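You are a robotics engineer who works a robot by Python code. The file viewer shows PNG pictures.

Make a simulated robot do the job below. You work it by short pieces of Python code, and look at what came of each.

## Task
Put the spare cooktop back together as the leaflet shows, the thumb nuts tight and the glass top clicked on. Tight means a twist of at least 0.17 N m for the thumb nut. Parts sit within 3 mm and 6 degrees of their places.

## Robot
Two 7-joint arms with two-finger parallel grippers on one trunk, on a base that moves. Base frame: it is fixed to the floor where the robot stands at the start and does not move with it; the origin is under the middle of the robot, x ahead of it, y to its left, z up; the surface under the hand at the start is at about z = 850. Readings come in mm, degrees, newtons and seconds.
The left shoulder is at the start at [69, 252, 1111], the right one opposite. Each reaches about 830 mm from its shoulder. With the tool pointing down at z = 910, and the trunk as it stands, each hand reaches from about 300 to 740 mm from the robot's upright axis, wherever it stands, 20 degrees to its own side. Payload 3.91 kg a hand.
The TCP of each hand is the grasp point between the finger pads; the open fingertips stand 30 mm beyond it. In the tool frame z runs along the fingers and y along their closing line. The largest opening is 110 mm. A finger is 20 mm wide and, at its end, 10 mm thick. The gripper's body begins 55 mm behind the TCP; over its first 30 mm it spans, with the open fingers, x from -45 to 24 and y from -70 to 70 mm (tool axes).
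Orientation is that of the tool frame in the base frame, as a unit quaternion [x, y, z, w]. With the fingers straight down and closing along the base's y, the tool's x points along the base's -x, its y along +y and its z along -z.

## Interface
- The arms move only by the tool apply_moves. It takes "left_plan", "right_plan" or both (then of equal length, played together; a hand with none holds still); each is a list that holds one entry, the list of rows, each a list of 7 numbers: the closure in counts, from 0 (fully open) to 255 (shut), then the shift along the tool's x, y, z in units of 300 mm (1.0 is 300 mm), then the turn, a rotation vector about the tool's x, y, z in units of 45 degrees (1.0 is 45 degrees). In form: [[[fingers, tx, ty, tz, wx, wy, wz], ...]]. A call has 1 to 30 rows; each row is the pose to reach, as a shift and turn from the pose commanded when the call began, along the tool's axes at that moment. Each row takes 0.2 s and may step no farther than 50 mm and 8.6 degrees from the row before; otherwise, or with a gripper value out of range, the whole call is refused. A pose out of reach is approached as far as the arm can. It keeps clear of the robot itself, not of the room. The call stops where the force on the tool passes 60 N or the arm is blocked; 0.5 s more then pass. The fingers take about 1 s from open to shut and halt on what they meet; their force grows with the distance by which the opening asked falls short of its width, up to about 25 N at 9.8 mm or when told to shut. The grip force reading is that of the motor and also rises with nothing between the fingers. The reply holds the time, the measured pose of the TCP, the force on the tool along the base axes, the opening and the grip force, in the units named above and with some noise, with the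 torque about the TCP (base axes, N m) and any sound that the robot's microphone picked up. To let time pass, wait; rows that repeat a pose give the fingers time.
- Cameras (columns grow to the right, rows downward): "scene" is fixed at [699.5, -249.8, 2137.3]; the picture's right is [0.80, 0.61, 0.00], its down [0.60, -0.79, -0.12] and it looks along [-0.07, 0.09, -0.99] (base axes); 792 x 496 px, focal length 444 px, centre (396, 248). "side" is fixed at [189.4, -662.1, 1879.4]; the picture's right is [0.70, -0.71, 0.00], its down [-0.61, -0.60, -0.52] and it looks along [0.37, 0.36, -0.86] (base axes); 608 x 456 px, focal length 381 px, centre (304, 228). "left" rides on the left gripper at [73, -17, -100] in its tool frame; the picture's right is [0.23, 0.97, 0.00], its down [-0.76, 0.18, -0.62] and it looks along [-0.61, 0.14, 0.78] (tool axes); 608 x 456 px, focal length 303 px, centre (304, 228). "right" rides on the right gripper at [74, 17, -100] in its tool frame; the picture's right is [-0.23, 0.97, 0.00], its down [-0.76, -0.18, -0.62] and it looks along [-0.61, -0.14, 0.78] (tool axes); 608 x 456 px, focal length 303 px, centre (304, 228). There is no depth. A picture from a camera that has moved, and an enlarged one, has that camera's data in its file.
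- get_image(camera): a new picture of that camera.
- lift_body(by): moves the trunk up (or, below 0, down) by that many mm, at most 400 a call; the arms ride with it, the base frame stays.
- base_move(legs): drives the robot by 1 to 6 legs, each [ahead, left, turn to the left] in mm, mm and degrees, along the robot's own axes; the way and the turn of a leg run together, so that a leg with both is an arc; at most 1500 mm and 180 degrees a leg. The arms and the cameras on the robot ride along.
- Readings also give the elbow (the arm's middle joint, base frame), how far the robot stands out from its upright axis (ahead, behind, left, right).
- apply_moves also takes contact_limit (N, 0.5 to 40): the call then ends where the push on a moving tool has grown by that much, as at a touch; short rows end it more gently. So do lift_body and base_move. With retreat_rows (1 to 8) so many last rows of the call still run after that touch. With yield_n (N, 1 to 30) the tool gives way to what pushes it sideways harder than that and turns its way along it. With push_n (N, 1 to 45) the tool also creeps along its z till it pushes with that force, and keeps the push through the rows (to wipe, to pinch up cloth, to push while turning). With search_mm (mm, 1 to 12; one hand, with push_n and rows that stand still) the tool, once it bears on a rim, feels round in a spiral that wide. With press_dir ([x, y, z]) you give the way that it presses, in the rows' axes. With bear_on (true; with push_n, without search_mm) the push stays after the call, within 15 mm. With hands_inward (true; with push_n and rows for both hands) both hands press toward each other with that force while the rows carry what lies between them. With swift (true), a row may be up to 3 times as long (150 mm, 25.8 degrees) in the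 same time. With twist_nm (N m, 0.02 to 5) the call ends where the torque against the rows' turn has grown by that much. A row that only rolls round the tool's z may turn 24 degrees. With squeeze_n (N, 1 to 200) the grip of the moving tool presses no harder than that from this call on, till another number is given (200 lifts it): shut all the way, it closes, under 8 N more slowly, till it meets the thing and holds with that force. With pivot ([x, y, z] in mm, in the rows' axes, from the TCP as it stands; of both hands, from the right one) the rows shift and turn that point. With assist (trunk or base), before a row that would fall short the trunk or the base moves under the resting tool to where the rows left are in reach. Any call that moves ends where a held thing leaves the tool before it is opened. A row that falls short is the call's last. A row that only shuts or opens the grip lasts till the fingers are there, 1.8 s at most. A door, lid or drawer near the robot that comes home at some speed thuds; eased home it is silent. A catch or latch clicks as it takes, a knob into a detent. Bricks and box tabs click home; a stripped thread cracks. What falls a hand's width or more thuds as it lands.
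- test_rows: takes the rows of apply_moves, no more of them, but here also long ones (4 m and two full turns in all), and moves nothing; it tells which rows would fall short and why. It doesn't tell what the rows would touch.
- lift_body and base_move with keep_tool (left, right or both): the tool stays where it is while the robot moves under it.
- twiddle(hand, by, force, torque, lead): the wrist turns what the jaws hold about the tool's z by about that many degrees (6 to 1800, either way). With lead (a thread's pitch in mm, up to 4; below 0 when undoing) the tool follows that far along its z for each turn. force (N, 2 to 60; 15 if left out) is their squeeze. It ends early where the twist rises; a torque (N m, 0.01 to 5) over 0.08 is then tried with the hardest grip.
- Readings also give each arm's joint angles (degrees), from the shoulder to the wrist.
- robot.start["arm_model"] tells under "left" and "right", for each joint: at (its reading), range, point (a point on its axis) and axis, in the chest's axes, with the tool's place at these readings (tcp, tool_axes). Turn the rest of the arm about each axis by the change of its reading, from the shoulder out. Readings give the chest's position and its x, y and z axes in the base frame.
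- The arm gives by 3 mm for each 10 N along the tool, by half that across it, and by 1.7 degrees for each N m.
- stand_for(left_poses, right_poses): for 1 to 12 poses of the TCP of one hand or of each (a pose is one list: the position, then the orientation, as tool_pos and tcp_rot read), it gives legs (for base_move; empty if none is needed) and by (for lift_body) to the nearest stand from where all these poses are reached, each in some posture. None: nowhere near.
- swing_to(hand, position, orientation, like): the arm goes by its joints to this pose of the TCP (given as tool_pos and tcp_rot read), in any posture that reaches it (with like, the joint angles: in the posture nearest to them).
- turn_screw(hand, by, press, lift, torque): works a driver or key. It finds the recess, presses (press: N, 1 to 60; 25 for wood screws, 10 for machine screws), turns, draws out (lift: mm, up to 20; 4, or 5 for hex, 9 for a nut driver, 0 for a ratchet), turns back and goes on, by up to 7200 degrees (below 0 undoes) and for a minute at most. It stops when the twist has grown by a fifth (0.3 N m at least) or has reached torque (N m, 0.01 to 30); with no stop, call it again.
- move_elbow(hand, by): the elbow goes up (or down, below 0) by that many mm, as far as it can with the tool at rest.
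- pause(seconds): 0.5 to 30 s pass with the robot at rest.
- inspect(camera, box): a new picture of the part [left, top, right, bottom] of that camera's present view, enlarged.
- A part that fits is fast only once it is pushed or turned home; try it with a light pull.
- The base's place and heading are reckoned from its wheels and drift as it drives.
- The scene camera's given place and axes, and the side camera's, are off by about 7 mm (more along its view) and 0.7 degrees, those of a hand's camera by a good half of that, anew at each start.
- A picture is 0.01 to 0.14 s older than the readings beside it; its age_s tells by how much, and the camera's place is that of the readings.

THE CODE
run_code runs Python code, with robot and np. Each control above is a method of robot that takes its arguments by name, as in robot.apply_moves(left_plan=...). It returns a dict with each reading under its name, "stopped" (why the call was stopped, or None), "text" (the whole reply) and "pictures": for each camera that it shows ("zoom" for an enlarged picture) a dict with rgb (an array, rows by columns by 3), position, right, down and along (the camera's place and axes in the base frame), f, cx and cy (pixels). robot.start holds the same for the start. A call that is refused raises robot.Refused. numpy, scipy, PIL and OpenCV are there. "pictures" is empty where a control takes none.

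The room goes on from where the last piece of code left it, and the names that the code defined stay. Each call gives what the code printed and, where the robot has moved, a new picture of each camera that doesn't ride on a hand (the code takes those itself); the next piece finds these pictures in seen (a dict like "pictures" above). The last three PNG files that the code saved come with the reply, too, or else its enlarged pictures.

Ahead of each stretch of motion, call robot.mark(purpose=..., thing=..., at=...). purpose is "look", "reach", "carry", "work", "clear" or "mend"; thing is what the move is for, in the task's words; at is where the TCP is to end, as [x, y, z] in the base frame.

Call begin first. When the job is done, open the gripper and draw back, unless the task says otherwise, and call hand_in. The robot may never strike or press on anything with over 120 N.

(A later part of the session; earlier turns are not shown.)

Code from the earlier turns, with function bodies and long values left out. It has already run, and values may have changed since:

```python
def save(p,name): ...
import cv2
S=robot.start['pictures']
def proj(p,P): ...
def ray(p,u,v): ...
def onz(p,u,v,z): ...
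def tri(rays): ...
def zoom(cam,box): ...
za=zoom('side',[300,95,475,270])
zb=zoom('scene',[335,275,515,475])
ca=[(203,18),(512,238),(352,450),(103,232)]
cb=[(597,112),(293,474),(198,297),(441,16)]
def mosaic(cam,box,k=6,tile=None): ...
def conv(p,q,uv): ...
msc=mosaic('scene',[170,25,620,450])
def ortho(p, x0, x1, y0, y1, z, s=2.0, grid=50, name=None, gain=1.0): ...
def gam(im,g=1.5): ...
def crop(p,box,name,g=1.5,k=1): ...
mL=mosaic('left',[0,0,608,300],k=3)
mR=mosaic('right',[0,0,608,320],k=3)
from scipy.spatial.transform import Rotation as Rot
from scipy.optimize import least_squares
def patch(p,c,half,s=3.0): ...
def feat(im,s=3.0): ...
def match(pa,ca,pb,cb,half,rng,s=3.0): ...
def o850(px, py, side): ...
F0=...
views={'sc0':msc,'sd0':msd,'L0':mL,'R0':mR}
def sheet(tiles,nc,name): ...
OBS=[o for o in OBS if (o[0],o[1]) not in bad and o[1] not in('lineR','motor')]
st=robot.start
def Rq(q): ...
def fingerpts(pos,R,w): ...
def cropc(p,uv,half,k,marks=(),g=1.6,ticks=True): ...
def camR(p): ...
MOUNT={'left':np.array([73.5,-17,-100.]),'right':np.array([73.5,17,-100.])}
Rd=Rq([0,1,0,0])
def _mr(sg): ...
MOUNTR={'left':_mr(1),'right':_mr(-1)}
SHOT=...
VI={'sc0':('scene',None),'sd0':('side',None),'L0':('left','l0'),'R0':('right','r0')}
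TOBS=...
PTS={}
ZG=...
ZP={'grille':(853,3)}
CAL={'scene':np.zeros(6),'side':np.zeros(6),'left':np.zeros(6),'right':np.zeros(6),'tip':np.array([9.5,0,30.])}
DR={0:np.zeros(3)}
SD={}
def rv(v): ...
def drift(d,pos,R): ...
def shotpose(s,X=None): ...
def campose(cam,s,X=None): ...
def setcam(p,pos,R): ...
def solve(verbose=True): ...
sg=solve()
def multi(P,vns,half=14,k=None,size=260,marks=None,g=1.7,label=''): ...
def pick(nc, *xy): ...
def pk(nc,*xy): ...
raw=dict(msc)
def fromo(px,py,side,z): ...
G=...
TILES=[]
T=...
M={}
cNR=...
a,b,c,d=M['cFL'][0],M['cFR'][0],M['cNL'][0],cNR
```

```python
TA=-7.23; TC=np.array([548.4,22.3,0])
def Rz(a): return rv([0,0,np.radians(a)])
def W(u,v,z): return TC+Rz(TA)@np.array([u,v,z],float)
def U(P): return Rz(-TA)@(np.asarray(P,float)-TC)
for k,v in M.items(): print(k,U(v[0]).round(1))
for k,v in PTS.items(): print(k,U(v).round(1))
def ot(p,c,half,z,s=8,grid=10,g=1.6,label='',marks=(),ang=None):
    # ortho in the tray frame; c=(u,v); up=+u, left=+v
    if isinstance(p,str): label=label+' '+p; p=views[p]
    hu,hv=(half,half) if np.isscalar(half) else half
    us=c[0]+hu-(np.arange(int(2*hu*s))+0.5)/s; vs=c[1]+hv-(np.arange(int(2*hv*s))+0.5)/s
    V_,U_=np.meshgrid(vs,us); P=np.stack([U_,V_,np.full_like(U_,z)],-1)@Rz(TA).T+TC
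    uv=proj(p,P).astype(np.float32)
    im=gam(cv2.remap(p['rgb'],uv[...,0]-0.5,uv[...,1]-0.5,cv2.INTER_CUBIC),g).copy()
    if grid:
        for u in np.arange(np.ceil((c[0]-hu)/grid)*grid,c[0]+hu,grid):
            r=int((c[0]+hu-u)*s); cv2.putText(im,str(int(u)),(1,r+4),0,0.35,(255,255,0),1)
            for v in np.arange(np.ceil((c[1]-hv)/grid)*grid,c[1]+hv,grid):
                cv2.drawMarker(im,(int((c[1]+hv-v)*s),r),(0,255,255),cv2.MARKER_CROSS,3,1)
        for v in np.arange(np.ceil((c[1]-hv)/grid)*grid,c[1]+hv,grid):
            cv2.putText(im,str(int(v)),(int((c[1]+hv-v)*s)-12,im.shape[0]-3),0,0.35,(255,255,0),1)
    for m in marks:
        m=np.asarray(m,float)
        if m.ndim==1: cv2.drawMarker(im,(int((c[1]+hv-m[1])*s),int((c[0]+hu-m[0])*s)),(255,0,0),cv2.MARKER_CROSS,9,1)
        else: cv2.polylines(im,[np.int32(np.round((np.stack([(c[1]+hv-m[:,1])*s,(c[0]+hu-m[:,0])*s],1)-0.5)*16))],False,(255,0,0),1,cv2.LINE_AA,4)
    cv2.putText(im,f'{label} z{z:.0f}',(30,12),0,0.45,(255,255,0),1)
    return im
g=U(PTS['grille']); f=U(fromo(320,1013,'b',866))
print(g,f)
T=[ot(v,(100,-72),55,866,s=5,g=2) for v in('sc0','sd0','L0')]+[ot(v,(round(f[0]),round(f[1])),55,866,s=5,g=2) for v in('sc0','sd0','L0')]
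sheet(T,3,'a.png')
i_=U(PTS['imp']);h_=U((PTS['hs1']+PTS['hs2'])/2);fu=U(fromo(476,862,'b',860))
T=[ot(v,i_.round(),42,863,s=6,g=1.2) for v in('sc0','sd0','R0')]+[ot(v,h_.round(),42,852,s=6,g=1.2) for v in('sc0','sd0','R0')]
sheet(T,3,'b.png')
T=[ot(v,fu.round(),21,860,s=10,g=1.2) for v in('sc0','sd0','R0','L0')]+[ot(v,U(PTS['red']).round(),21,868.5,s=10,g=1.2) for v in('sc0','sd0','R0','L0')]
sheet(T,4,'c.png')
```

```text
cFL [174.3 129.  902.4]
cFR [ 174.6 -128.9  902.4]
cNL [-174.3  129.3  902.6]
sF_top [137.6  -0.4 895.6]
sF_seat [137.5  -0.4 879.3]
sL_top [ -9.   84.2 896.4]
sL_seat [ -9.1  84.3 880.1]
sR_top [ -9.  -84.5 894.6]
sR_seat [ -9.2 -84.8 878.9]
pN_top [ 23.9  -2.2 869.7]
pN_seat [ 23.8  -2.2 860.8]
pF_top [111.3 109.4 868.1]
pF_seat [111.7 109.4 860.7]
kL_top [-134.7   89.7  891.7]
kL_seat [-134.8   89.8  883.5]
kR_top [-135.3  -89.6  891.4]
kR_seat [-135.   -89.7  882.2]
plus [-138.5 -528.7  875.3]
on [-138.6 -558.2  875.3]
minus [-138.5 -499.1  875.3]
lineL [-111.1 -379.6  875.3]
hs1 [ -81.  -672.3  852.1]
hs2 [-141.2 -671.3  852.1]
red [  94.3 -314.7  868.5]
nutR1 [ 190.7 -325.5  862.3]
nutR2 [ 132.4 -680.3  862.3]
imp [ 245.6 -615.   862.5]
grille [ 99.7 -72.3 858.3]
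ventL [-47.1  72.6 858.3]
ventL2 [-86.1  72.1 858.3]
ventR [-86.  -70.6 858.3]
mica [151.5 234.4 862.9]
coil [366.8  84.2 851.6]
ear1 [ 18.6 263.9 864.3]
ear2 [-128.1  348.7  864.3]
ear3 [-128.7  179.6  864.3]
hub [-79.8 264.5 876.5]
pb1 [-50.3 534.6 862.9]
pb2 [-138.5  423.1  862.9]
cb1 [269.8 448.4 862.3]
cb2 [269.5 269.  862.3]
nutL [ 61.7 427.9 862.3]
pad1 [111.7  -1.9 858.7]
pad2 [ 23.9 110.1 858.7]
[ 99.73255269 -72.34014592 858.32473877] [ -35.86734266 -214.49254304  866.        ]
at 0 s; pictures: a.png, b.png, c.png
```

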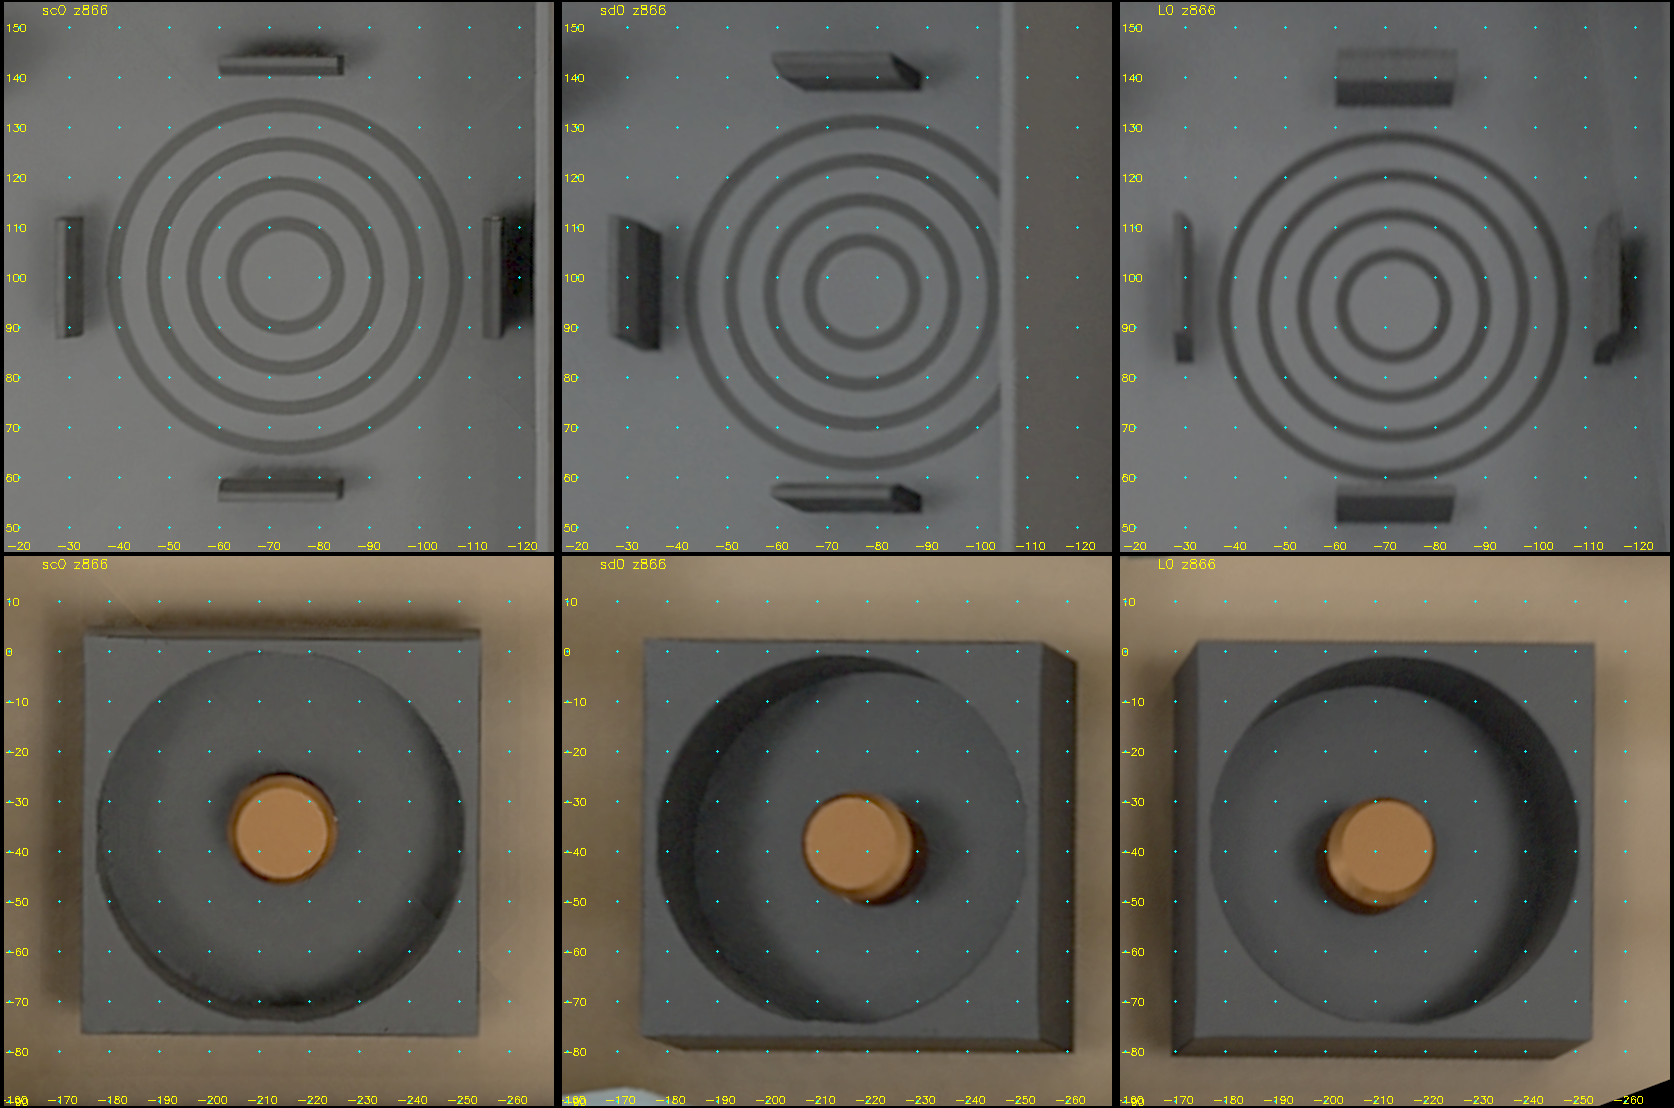

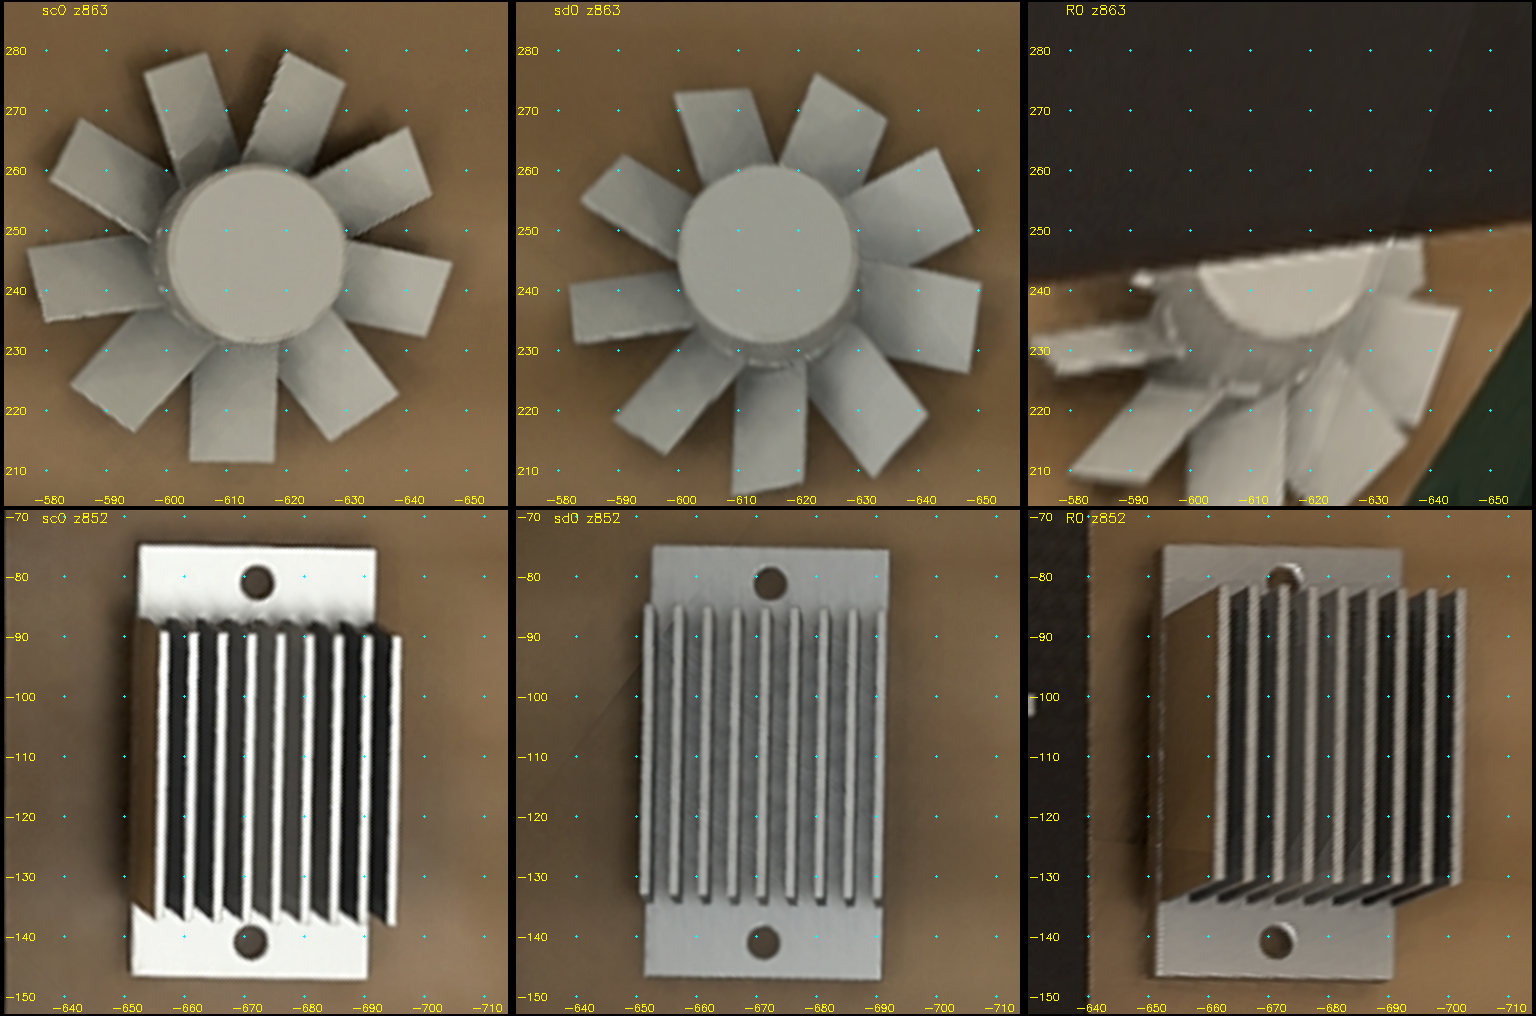

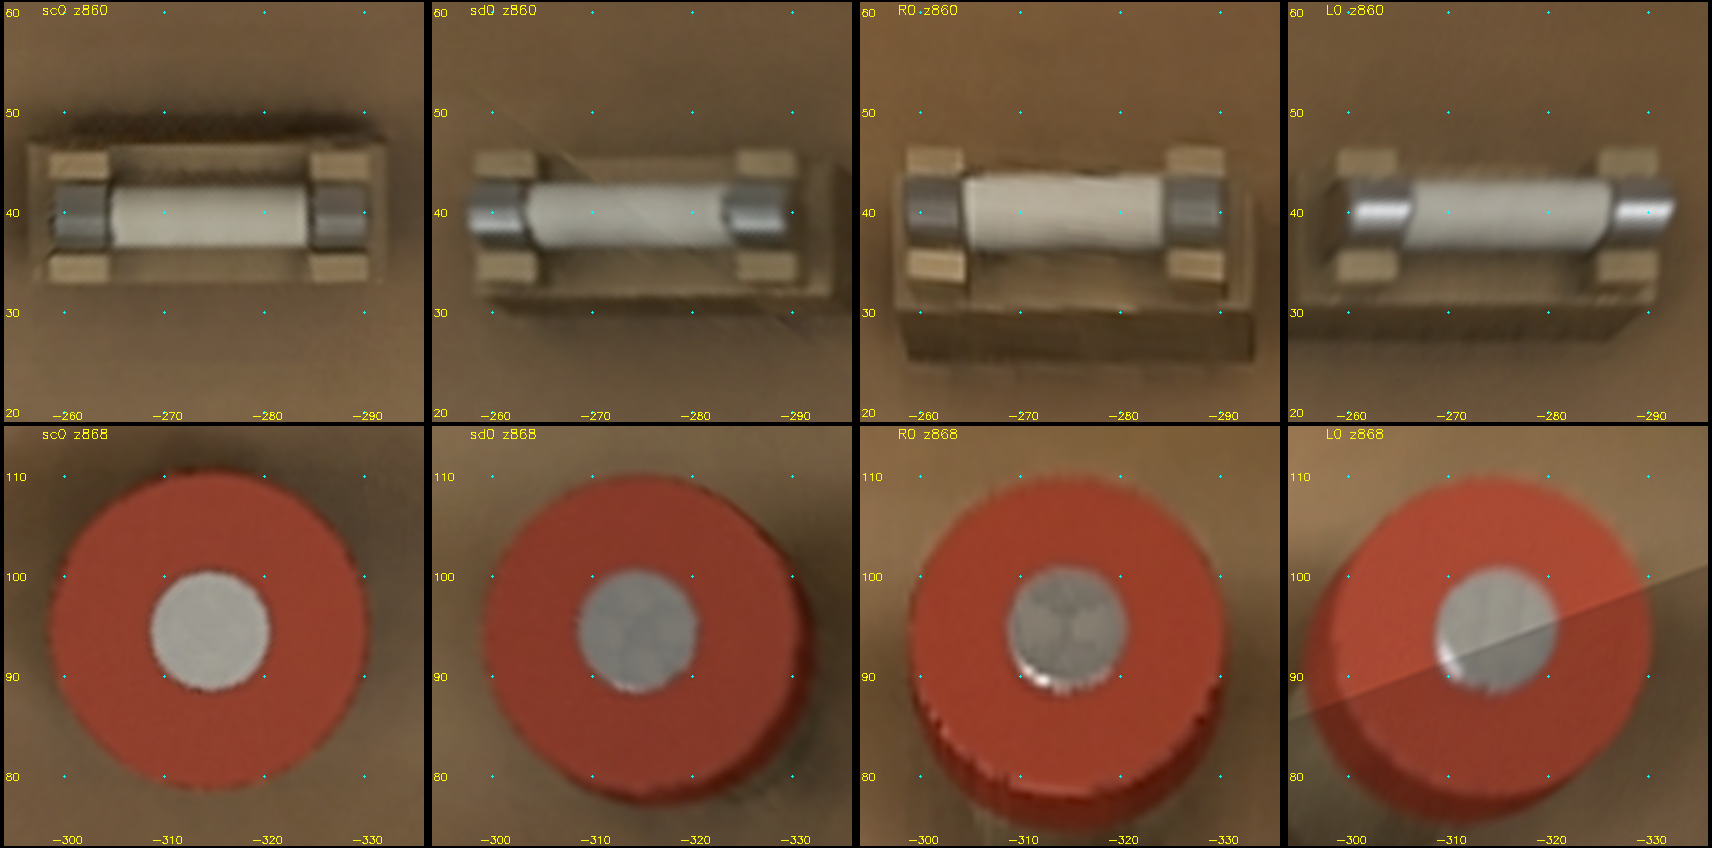

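```python
T=[ot(v,(-94,479),(58,68),863,s=6,g=1.3) for v in('sc0','sd0')]
sheet(T,2,'a.png')
T=[ot(v,(-80,264),(112,102),864.3,s=4,g=1.1) for v in('sc0','L0')]
sheet(T,2,'b.png')
T=[ot(v,(270,359),(32,108),862.3,s=6,g=1.3) for v in('sc0','sd0')]
sheet(T,1,'c.png')
```

```text
at 0 s; pictures: a.png, b.png, c.png
```

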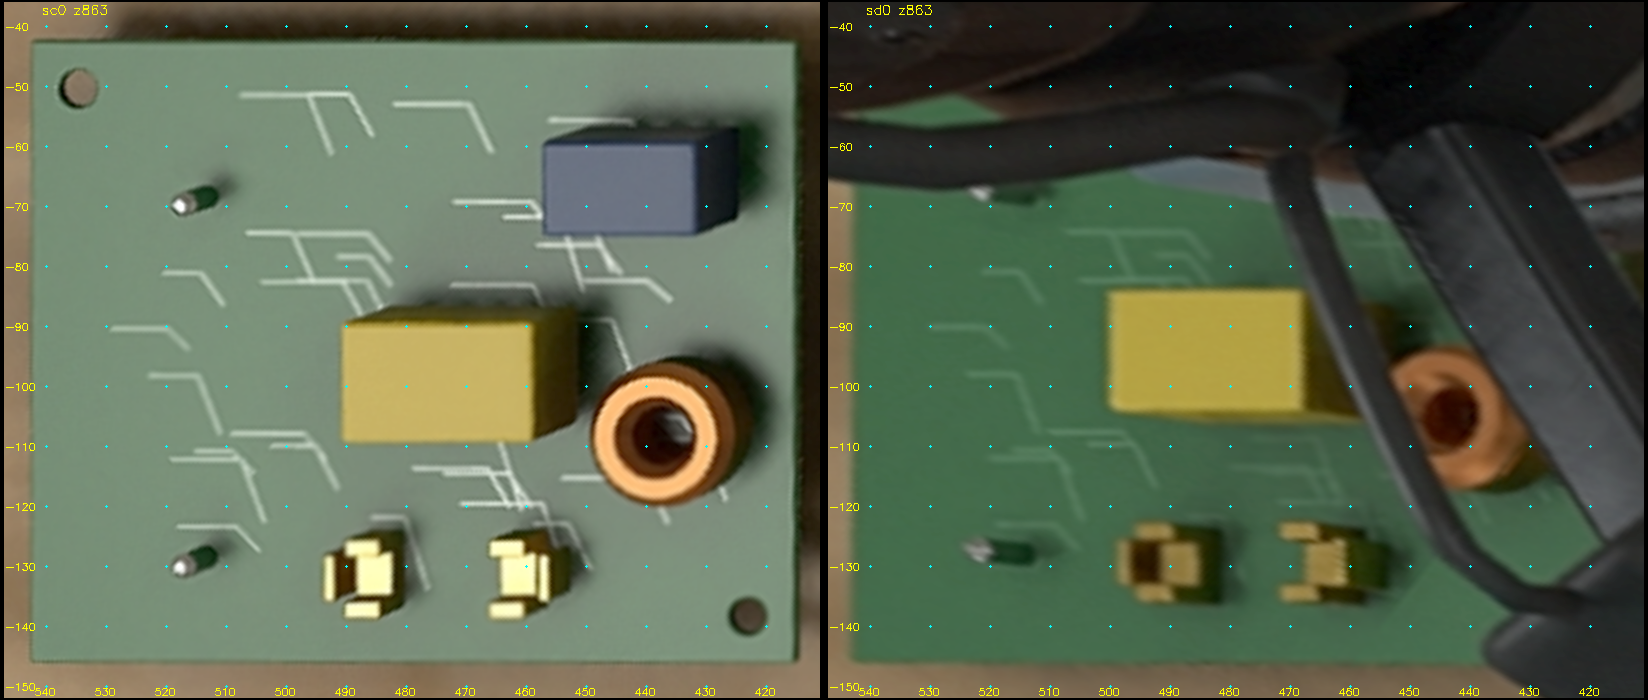

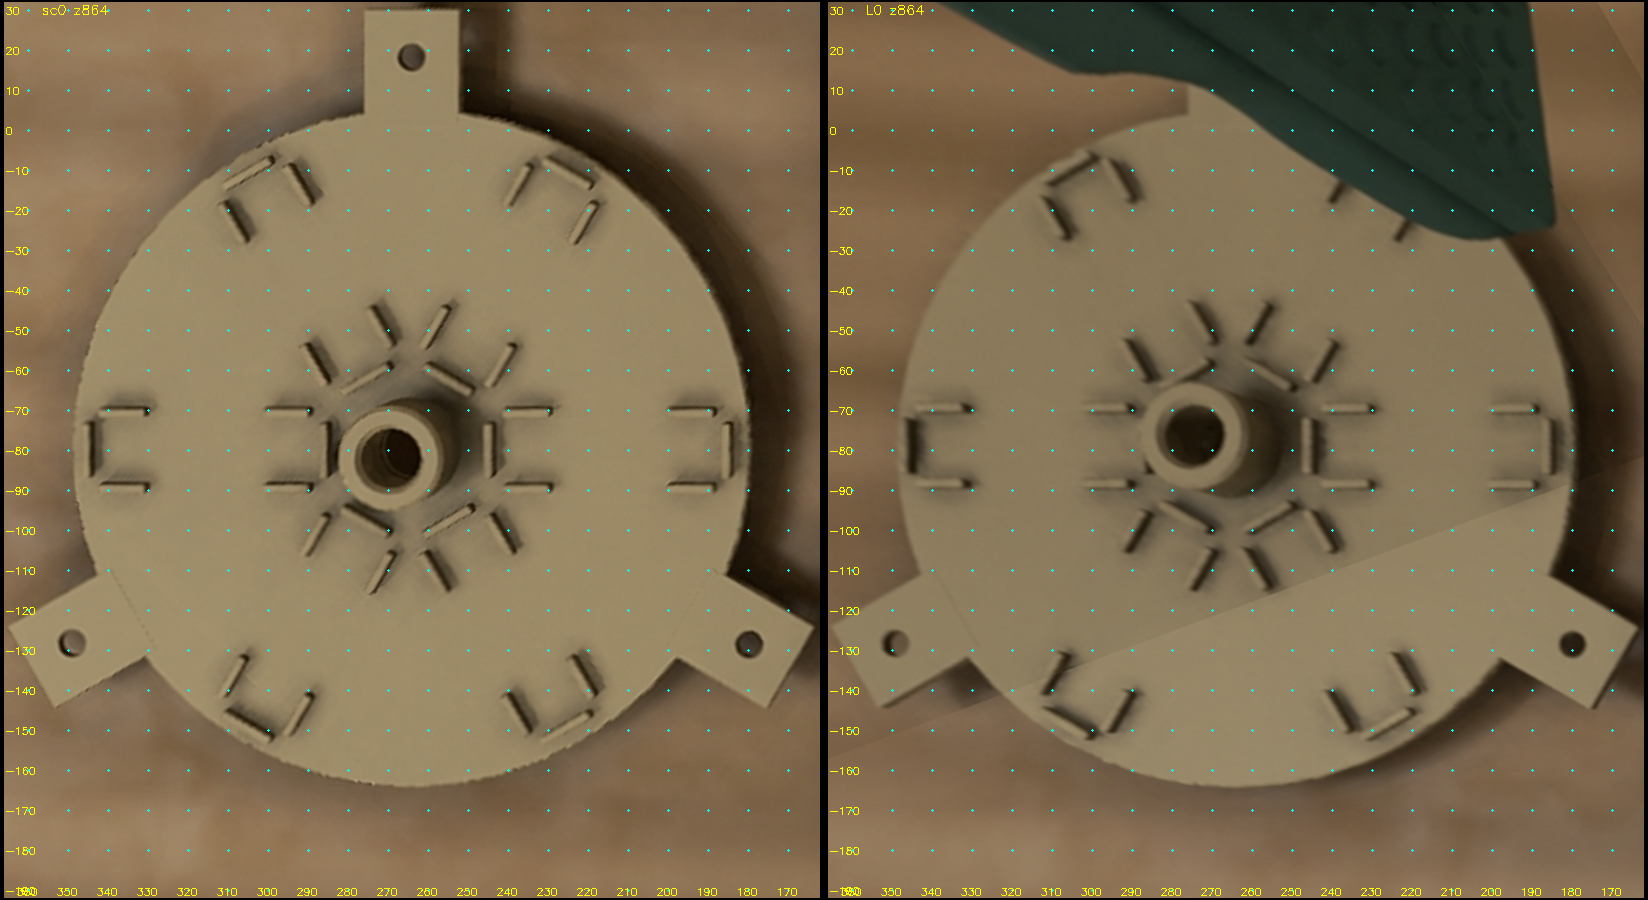

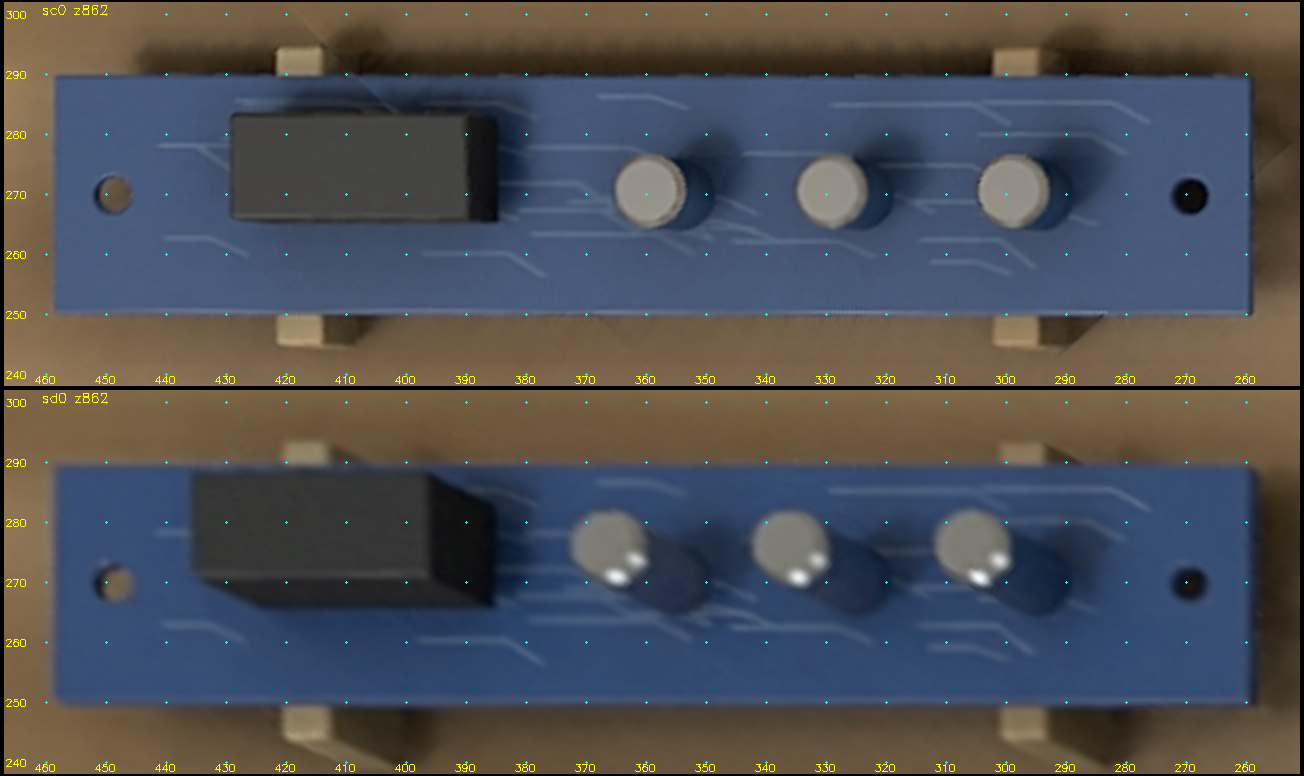

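```python
FE={'f1':(479,440),'f2':(550,586),'f3':(908,89),'f4':(1493,247),'f5':(1497,-25)}
FEc={k:U(fromo(*v,'a',855)) for k,v in FE.items()}; FEc['f6']=U(fromo(405,663,'b',855))
T=[]
for k,c in FEc.items():
    print(k,c.round(1))
    T+=[ot(v,c.round(),34,855,s=6,g=1.2,label=k) for v in('sc0','sd0')]
sheet(T,4,'a.png')
T=[ot(v,(0,-495),(200,150),875.3,s=2.6,g=1.5,grid=20) for v in('sc0','sd0')]
sheet(T,2,'b.png')
def toolview(p,shot,plane,val,ra,rb,s=6,g=2.0,grid=10):
    pos,R=shotpose(shot) if isinstance(shot,str) else shot
    a=np.arange(ra[0],ra[1],1/s)+0.5/s;b=np.arange(rb[0],rb[1],1/s)+0.5/s;A,B=np.meshgrid(a,b);V=np.full_like(A,val)
    L={'x':np.stack([V,A,B],-1),'z':np.stack([B,A,V],-1),'y':np.stack([A,V,B],-1)}[plane]
    uv=proj(p,L@R.T+pos).astype(np.float32)
    im=gam(cv2.remap(p['rgb'],uv[...,0]-0.5,uv[...,1]-0.5,cv2.INTER_CUBIC),g).copy()
    for bb in np.arange(np.ceil(rb[0]/grid)*grid,rb[1],grid):
        cv2.putText(im,str(int(bb)),(1,int((bb-rb[0])*s)+4),0,0.35,(255,255,0),1)
        for aa in np.arange(np.ceil(ra[0]/grid)*grid,ra[1],grid): cv2.drawMarker(im,(int((aa-ra[0])*s),int((bb-rb[0])*s)),(0,255,255),cv2.MARKER_CROSS,3,1)
    for aa in np.arange(np.ceil(ra[0]/grid)*grid,ra[1],grid): cv2.putText(im,str(int(aa)),(int((aa-ra[0])*s)-8,im.shape[0]-3),0,0.35,(255,255,0),1)
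    return im
sheet([toolview(mR,'r0','x',10,(-95,95),(-60,40)),toolview(mL,'l0','x',10,(-95,95),(-60,40))],1,'c.png')
za2=dict(za);zb2=dict(zb);setcam(za2,*campose('side',None));setcam(zb2,*campose('scene',None))
for a,b in zip(ca,cb):
    P,e=tri([ray(za2,*a),ray(zb2,*b)]); print('leaflet',U(P).round(1),np.round(e,1))
print('back foot',U(onz(za2,453,355,850)))
print('table edge',U(fromo(0,1142,'a',850)),U(fromo(900,1262,'a',850)),U(fromo(500,1410,'b',850)))
```

```text
f1 [142.8 390.7 855. ]
f2 [ 81.6 350.1 855. ]
f3 [325.9 218.5 855. ]
f4 [289.8 -53.4 855. ]
f5 [411.8 -39.  855. ]
f6 [ 124.  -231.4  855. ]
leaflet [ 385.7  -97.4 1112. ] [0.8 0.8]
leaflet [ 411.2 -515.4 1115.3] [0.2 0.2]
leaflet [ 262.2 -527.   853.7] [1.2 1.2]
leaflet [ 235.6 -107.2  849.5] [0.4 0.4]
back foot [ 451.52891716 -513.48382485  850.        ]
table edge [-203.10145606  568.35019298  850.        ] [-202.29246067  153.95334244  850.        ] [-206.16689375 -318.71580449  850.        ]
at 0 s; pictures: a.png, b.png, c.png
```

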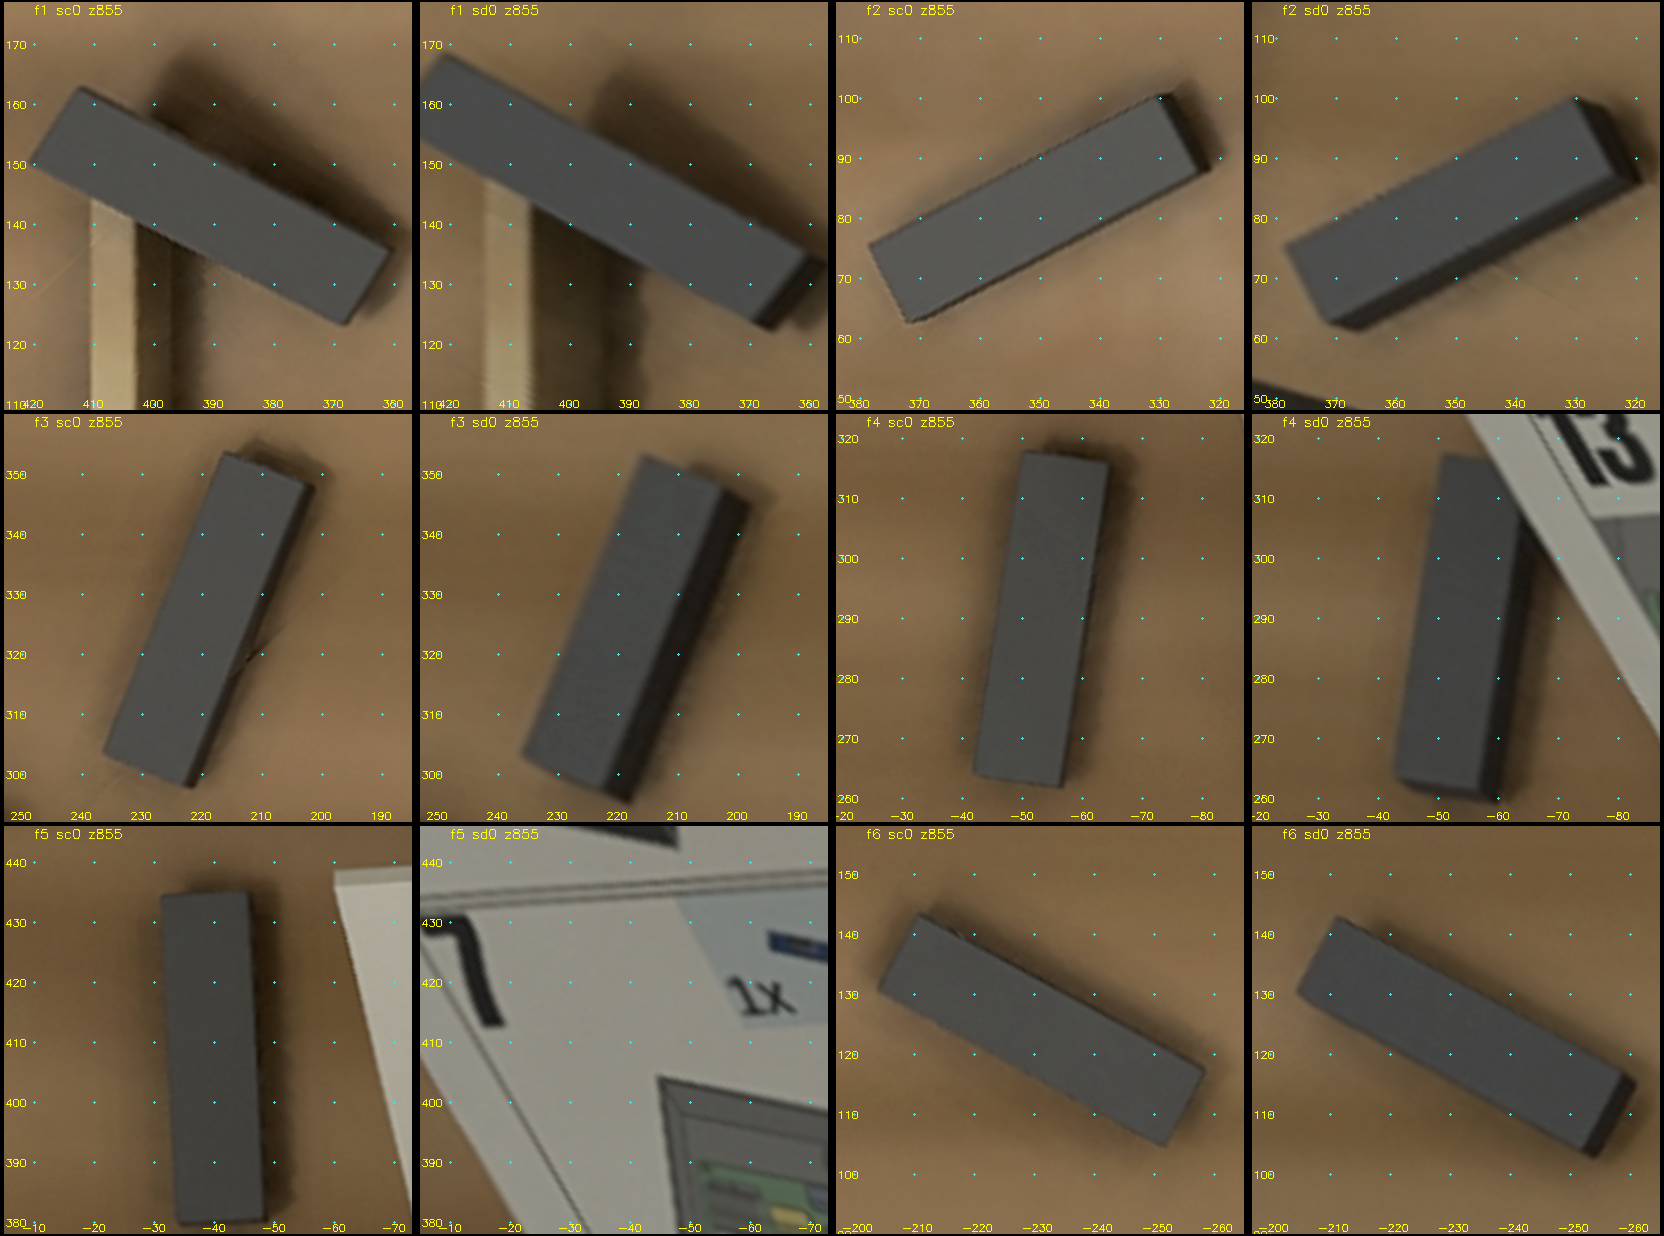

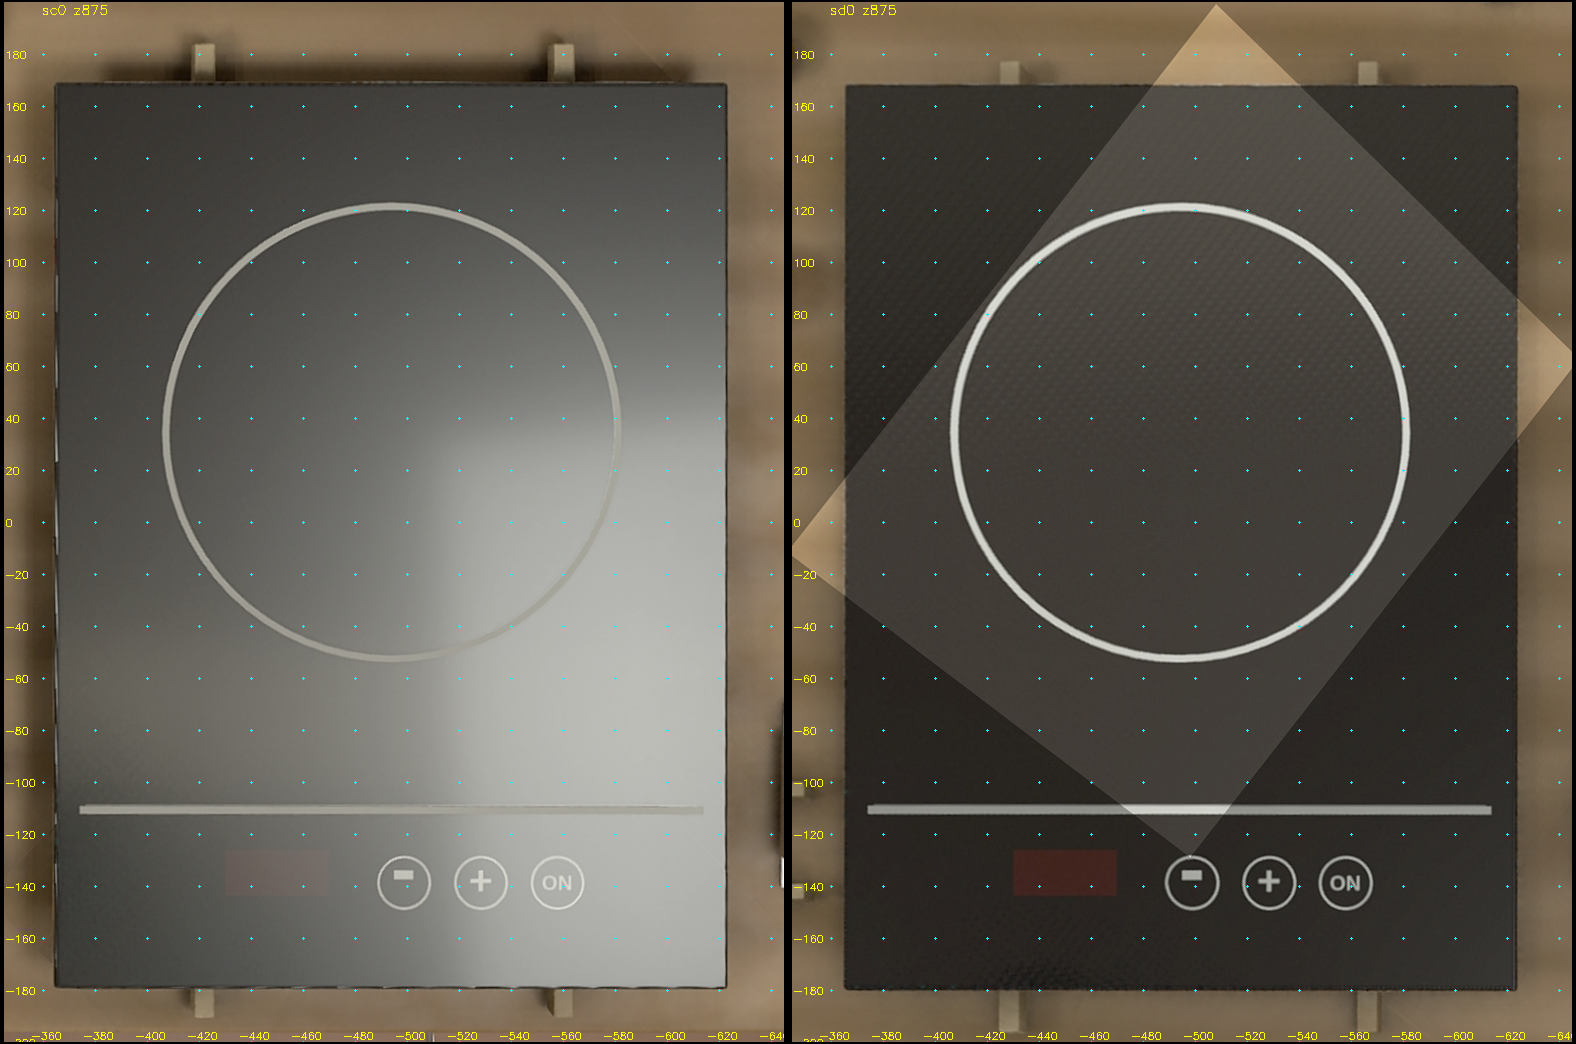

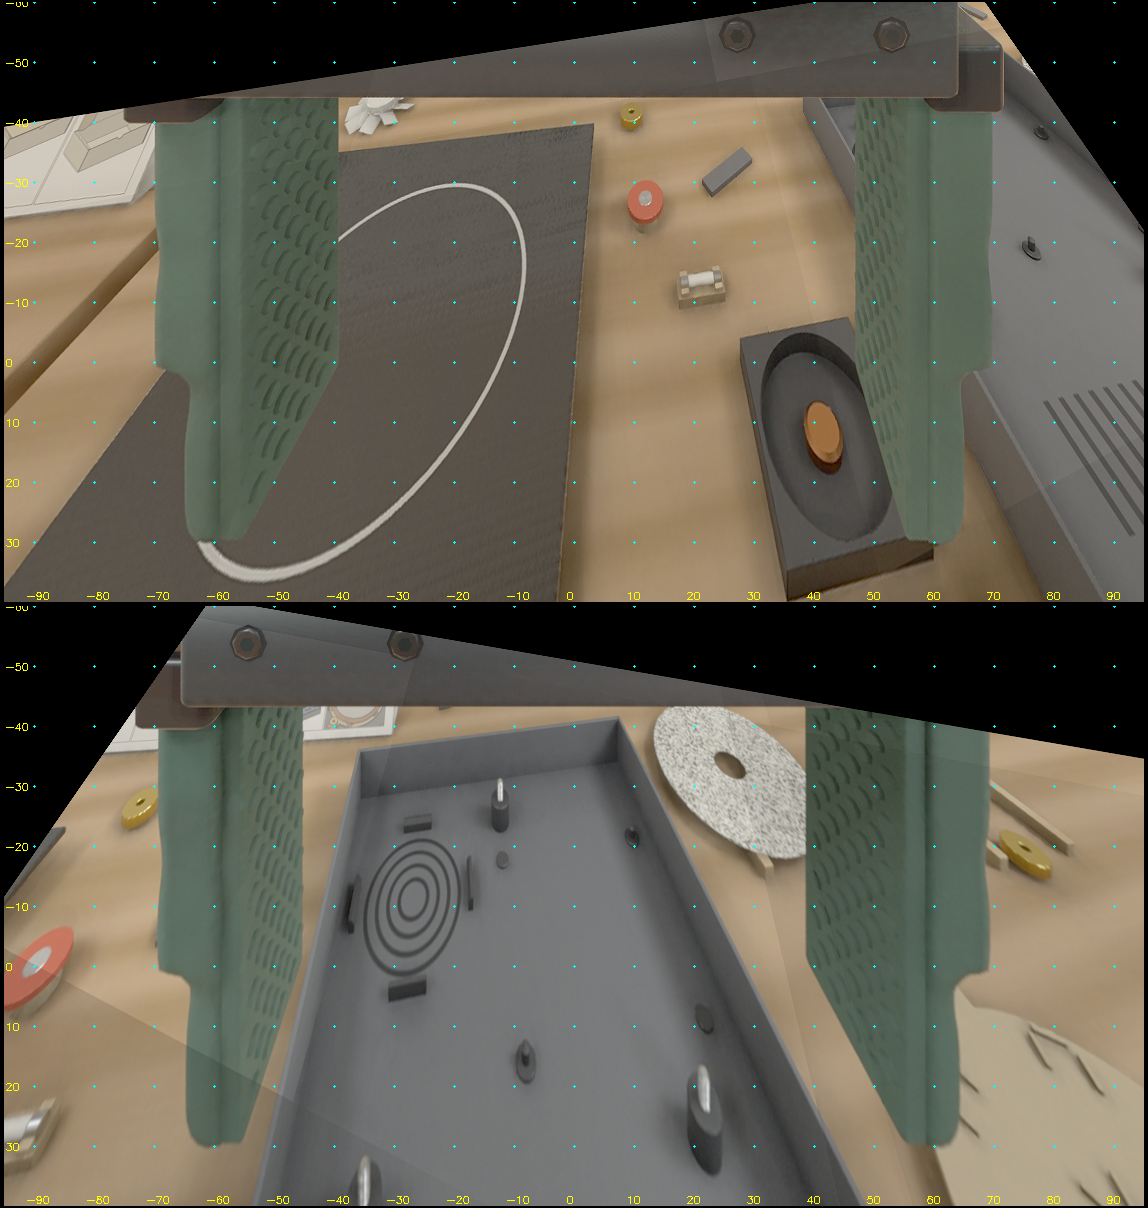

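```python
AM=st['arm_model']
def fk(h,q,full=False):
    m=AM[h];R=np.eye(3);t=np.zeros(3);P=[];A=[]
    for i in range(7):
        a=np.array(m['axis'][i]);a=a/np.linalg.norm(a);p=np.array(m['point'][i])
        P.append(R@p+t);A.append(R@a)
        Ri=rv(a*np.radians(q[i]-m['at'][i])); t=t+R@(p-Ri@p); R=R@Ri
    Rt=R@np.array(m['tool_axes']).T; pt=R@np.array(m['tcp'])+t
    return (pt,Rt,np.array(P),np.array(A)) if full else (pt,Rt)
def rlog(R): return Rot.from_matrix(R).as_rotvec()
CH_R=np.array(st['chest axes']).T; CH_P=np.array(st['chest position'])-[3.7,-0.4,0]
def chest(stand,dz=0):
    u,v,th=stand; R=Rz(TA+th); return W(u,v,0)+R@(CH_P+[0,0,dz]),R@CH_R
def ik(h,pos,R,q0,ch,n=80,marg=4):
    cp,cR=ch; pos=cR.T@(pos-cp);R=cR.T@R; q=np.array(q0,float); rg=np.array(AM[h]['range']);lo,hi=rg[:,0]+marg,rg[:,1]-marg
    for it in range(n):
        p,Rt,P,A=fk(h,q,True); e=np.r_[pos-p,200*rlog(R@Rt.T)]
        if np.linalg.norm(e)<0.3: break
        J=np.vstack([np.cross(A,p-P).T,200*A.T]); w=np.ones(7)
        for _ in range(2):
            Jw=J*w; dq=np.degrees(w*(Jw.T@np.linalg.solve(Jw@Jw.T+100*np.eye(6),e)))
            w=np.where(((q>=hi-.01)&(dq>0))|((q<=lo+.01)&(dq<0)),0,w)
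        dq*=min(1,10/np.abs(dq).max()); q=np.clip(q+dq,lo,hi)
    return q,np.linalg.norm(e),cp+cR@fk(h,q,True)[2][3]
def RT(psi,lean=0): return Rz(TA+psi)@Rd@rv([0,np.radians(lean),0])
Q0={h:np.array(AM[h]['at']) for h in('left','right')}
def chain(h,stand,lst,q=None,dz=0):
    ch=chest(stand,dz); q=Q0[h] if q is None else q
    for n,u,v,z,psi in lst:
        p0,R0=fk(h,q);p0=ch[0]+ch[1]@p0;R0=ch[1]@R0; psi0=np.degrees(np.arctan2(-R0[1,0],-R0[0,0]))-TA
        if h=='left' and psi0<-45: psi0+=360
        for t in np.linspace(0.1,1,10):
            q,e,el=ik(h,p0+(W(u,v,z)-p0)*t,RT(psi0+(psi-psi0)*t),q,ch)
        print(f'{h[0]} {n:8s} e={e:5.1f}',q.round(0),'elbow',U(el).round(0))
    return q
print('robot now',U([3.7,-0.4,0]))
stA=(-400,-100,0)
q=chain('right',stA,[('fan',-37,-214,891,90),('fanP',100,-72,899,90),('imp',246,-615,887,0),('impP',100,-72,900,0),('hs',-111,-672,889,90),('hsP',65,88,902,90),('fuse',40,-274,887,90),('fuseP',33,44,900,90),('n1',191,-325,883,0),('n1P',137,0,915,0),('n2',132,-680,883,0),('n2P',-9,-85,915,0),('f6',124,-231,881,60),('red',94,-315,890,0),('redP',40,0,925,0)])
q=chain('left',stA,[('pb',-96,467,895,90),('pbP',66,42,895,90),('cb',270,359,890,90),('cbP',-135,0,910,90),('car',-80,264,896,90),('carP',40,0,915,90),('n',62,428,883,90),('nP',-9,84,915,90),('f1',143,390,888,62),('f2',82,350,881,118),('f3',326,218,881,160),('mica',106,234,890,90)])
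```

```text
robot now [-537.51220218  -91.07146924    0.        ]
r fan      e= 57.8 [-62. 143.  86. 130.  86. -86.   4.] elbow [ -51. -528. 1103.]
r fanP     e=170.0 [-54. 143.  89. 111.  84. -71.  -8.] elbow [ -53. -528. 1143.]
r imp      e=  1.3 [-62. 143.  80.  27.  99. -85. -11.] elbow [ -51. -528. 1100.]
r impP     e=172.6 [-54. 143.  88. 109.  84. -72.  84.] elbow [ -53. -528. 1142.]
r hs       e=  0.0 [-62.  70.  85. 116.  88. -85. -84.] elbow [-418. -675. 1109.]
r hsP      e=268.4 [-54. 143.  81. 116.  82. -52.   6.] elbow [ -53. -528. 1140.]
r fuse     e=  0.0 [-62. 136.  85. 117.  87. -85. -16.] elbow [ -73. -560. 1103.]
r fuseP    e=254.0 [-54. 143.  88. 118.  81. -65.   9.] elbow [ -53. -528. 1146.]
r n1       e=  6.4 [-62. 143.  95.  82.  84. -89.  45.] elbow [ -51. -528. 1108.]
r n1P      e=247.6 [-62. 143.  95. 102.  81. -75.  90.] elbow [ -51. -528. 1108.]
r n2       e=  0.1 [-62. 114.  84.  65.  92. -84.  -1.] elbow [-173. -644. 1104.]
r n2P      e=117.5 [-53. 143.  82. 124.  89. -70.  97.] elbow [ -53. -528. 1144.]
r f6       e= 82.1 [-62. 143.  85. 102.  87. -80.   6.] elbow [ -51. -528. 1103.]
r red      e=  0.1 [-62. 134.  86. 107.  88. -86.  61.] elbow [ -80. -568. 1104.]
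r redP     e=201.2 [-62. 143.  99. 118.  81. -74.  93.] elbow [ -51. -528. 1110.]
l pb       e=  0.1 [ 142.  109. -111.  115.  -96.   94.  -83.] elbow [-404.  476. 1069.]
l pbP      e=  0.0 [ 133.   34. -112.  110.  -84.   73.  -17.] elbow [ -49.  316. 1170.]
l cb       e=  0.1 [ 120.   29. -109.   22.  -72.   84.  -98.] elbow [ -30.  288. 1105.]
l cbP      e= 18.2 [ 137.   25. -109.  140.  -83.   71.   21.] elbow [ -33.  265. 1200.]
l car      e=  0.0 [ 165.   87. -143.  139.  -94.   84.  -39.] elbow [-294.  484. 1118.]
l carP     e=  0.0 [ 146.   24. -122.  113.  -73.   63.  -12.] elbow [ -47.  265. 1237.]
l n        e=  0.0 [ 154.   74. -140.   93.  -82.   74.  -77.] elbow [-233.  468. 1154.]
l nP       e=  0.0 [ 151.   40. -128.  129.  -80.   64.  -12.] elbow [ -96.  349. 1237.]
l f1       e=  0.0 [ 142.   59. -132.   78.  -73.   71. -106.] elbow [-150.  425. 1168.]
l f2       e=  0.1 [ 151.   66. -139.   99.  -80.   70.  -37.] elbow [-192.  448. 1173.]
l f3       e= 18.4 [ 120.   12. -126.   16.  -54.   80.  -19.] elbow [  -4.  197. 1098.]
l mica     e=  0.0 [ 147.   51. -134.  102.  -77.   66.  -49.] elbow [-127.  399. 1197.]
at 0 s; pictures: none, as the robot has not moved
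```

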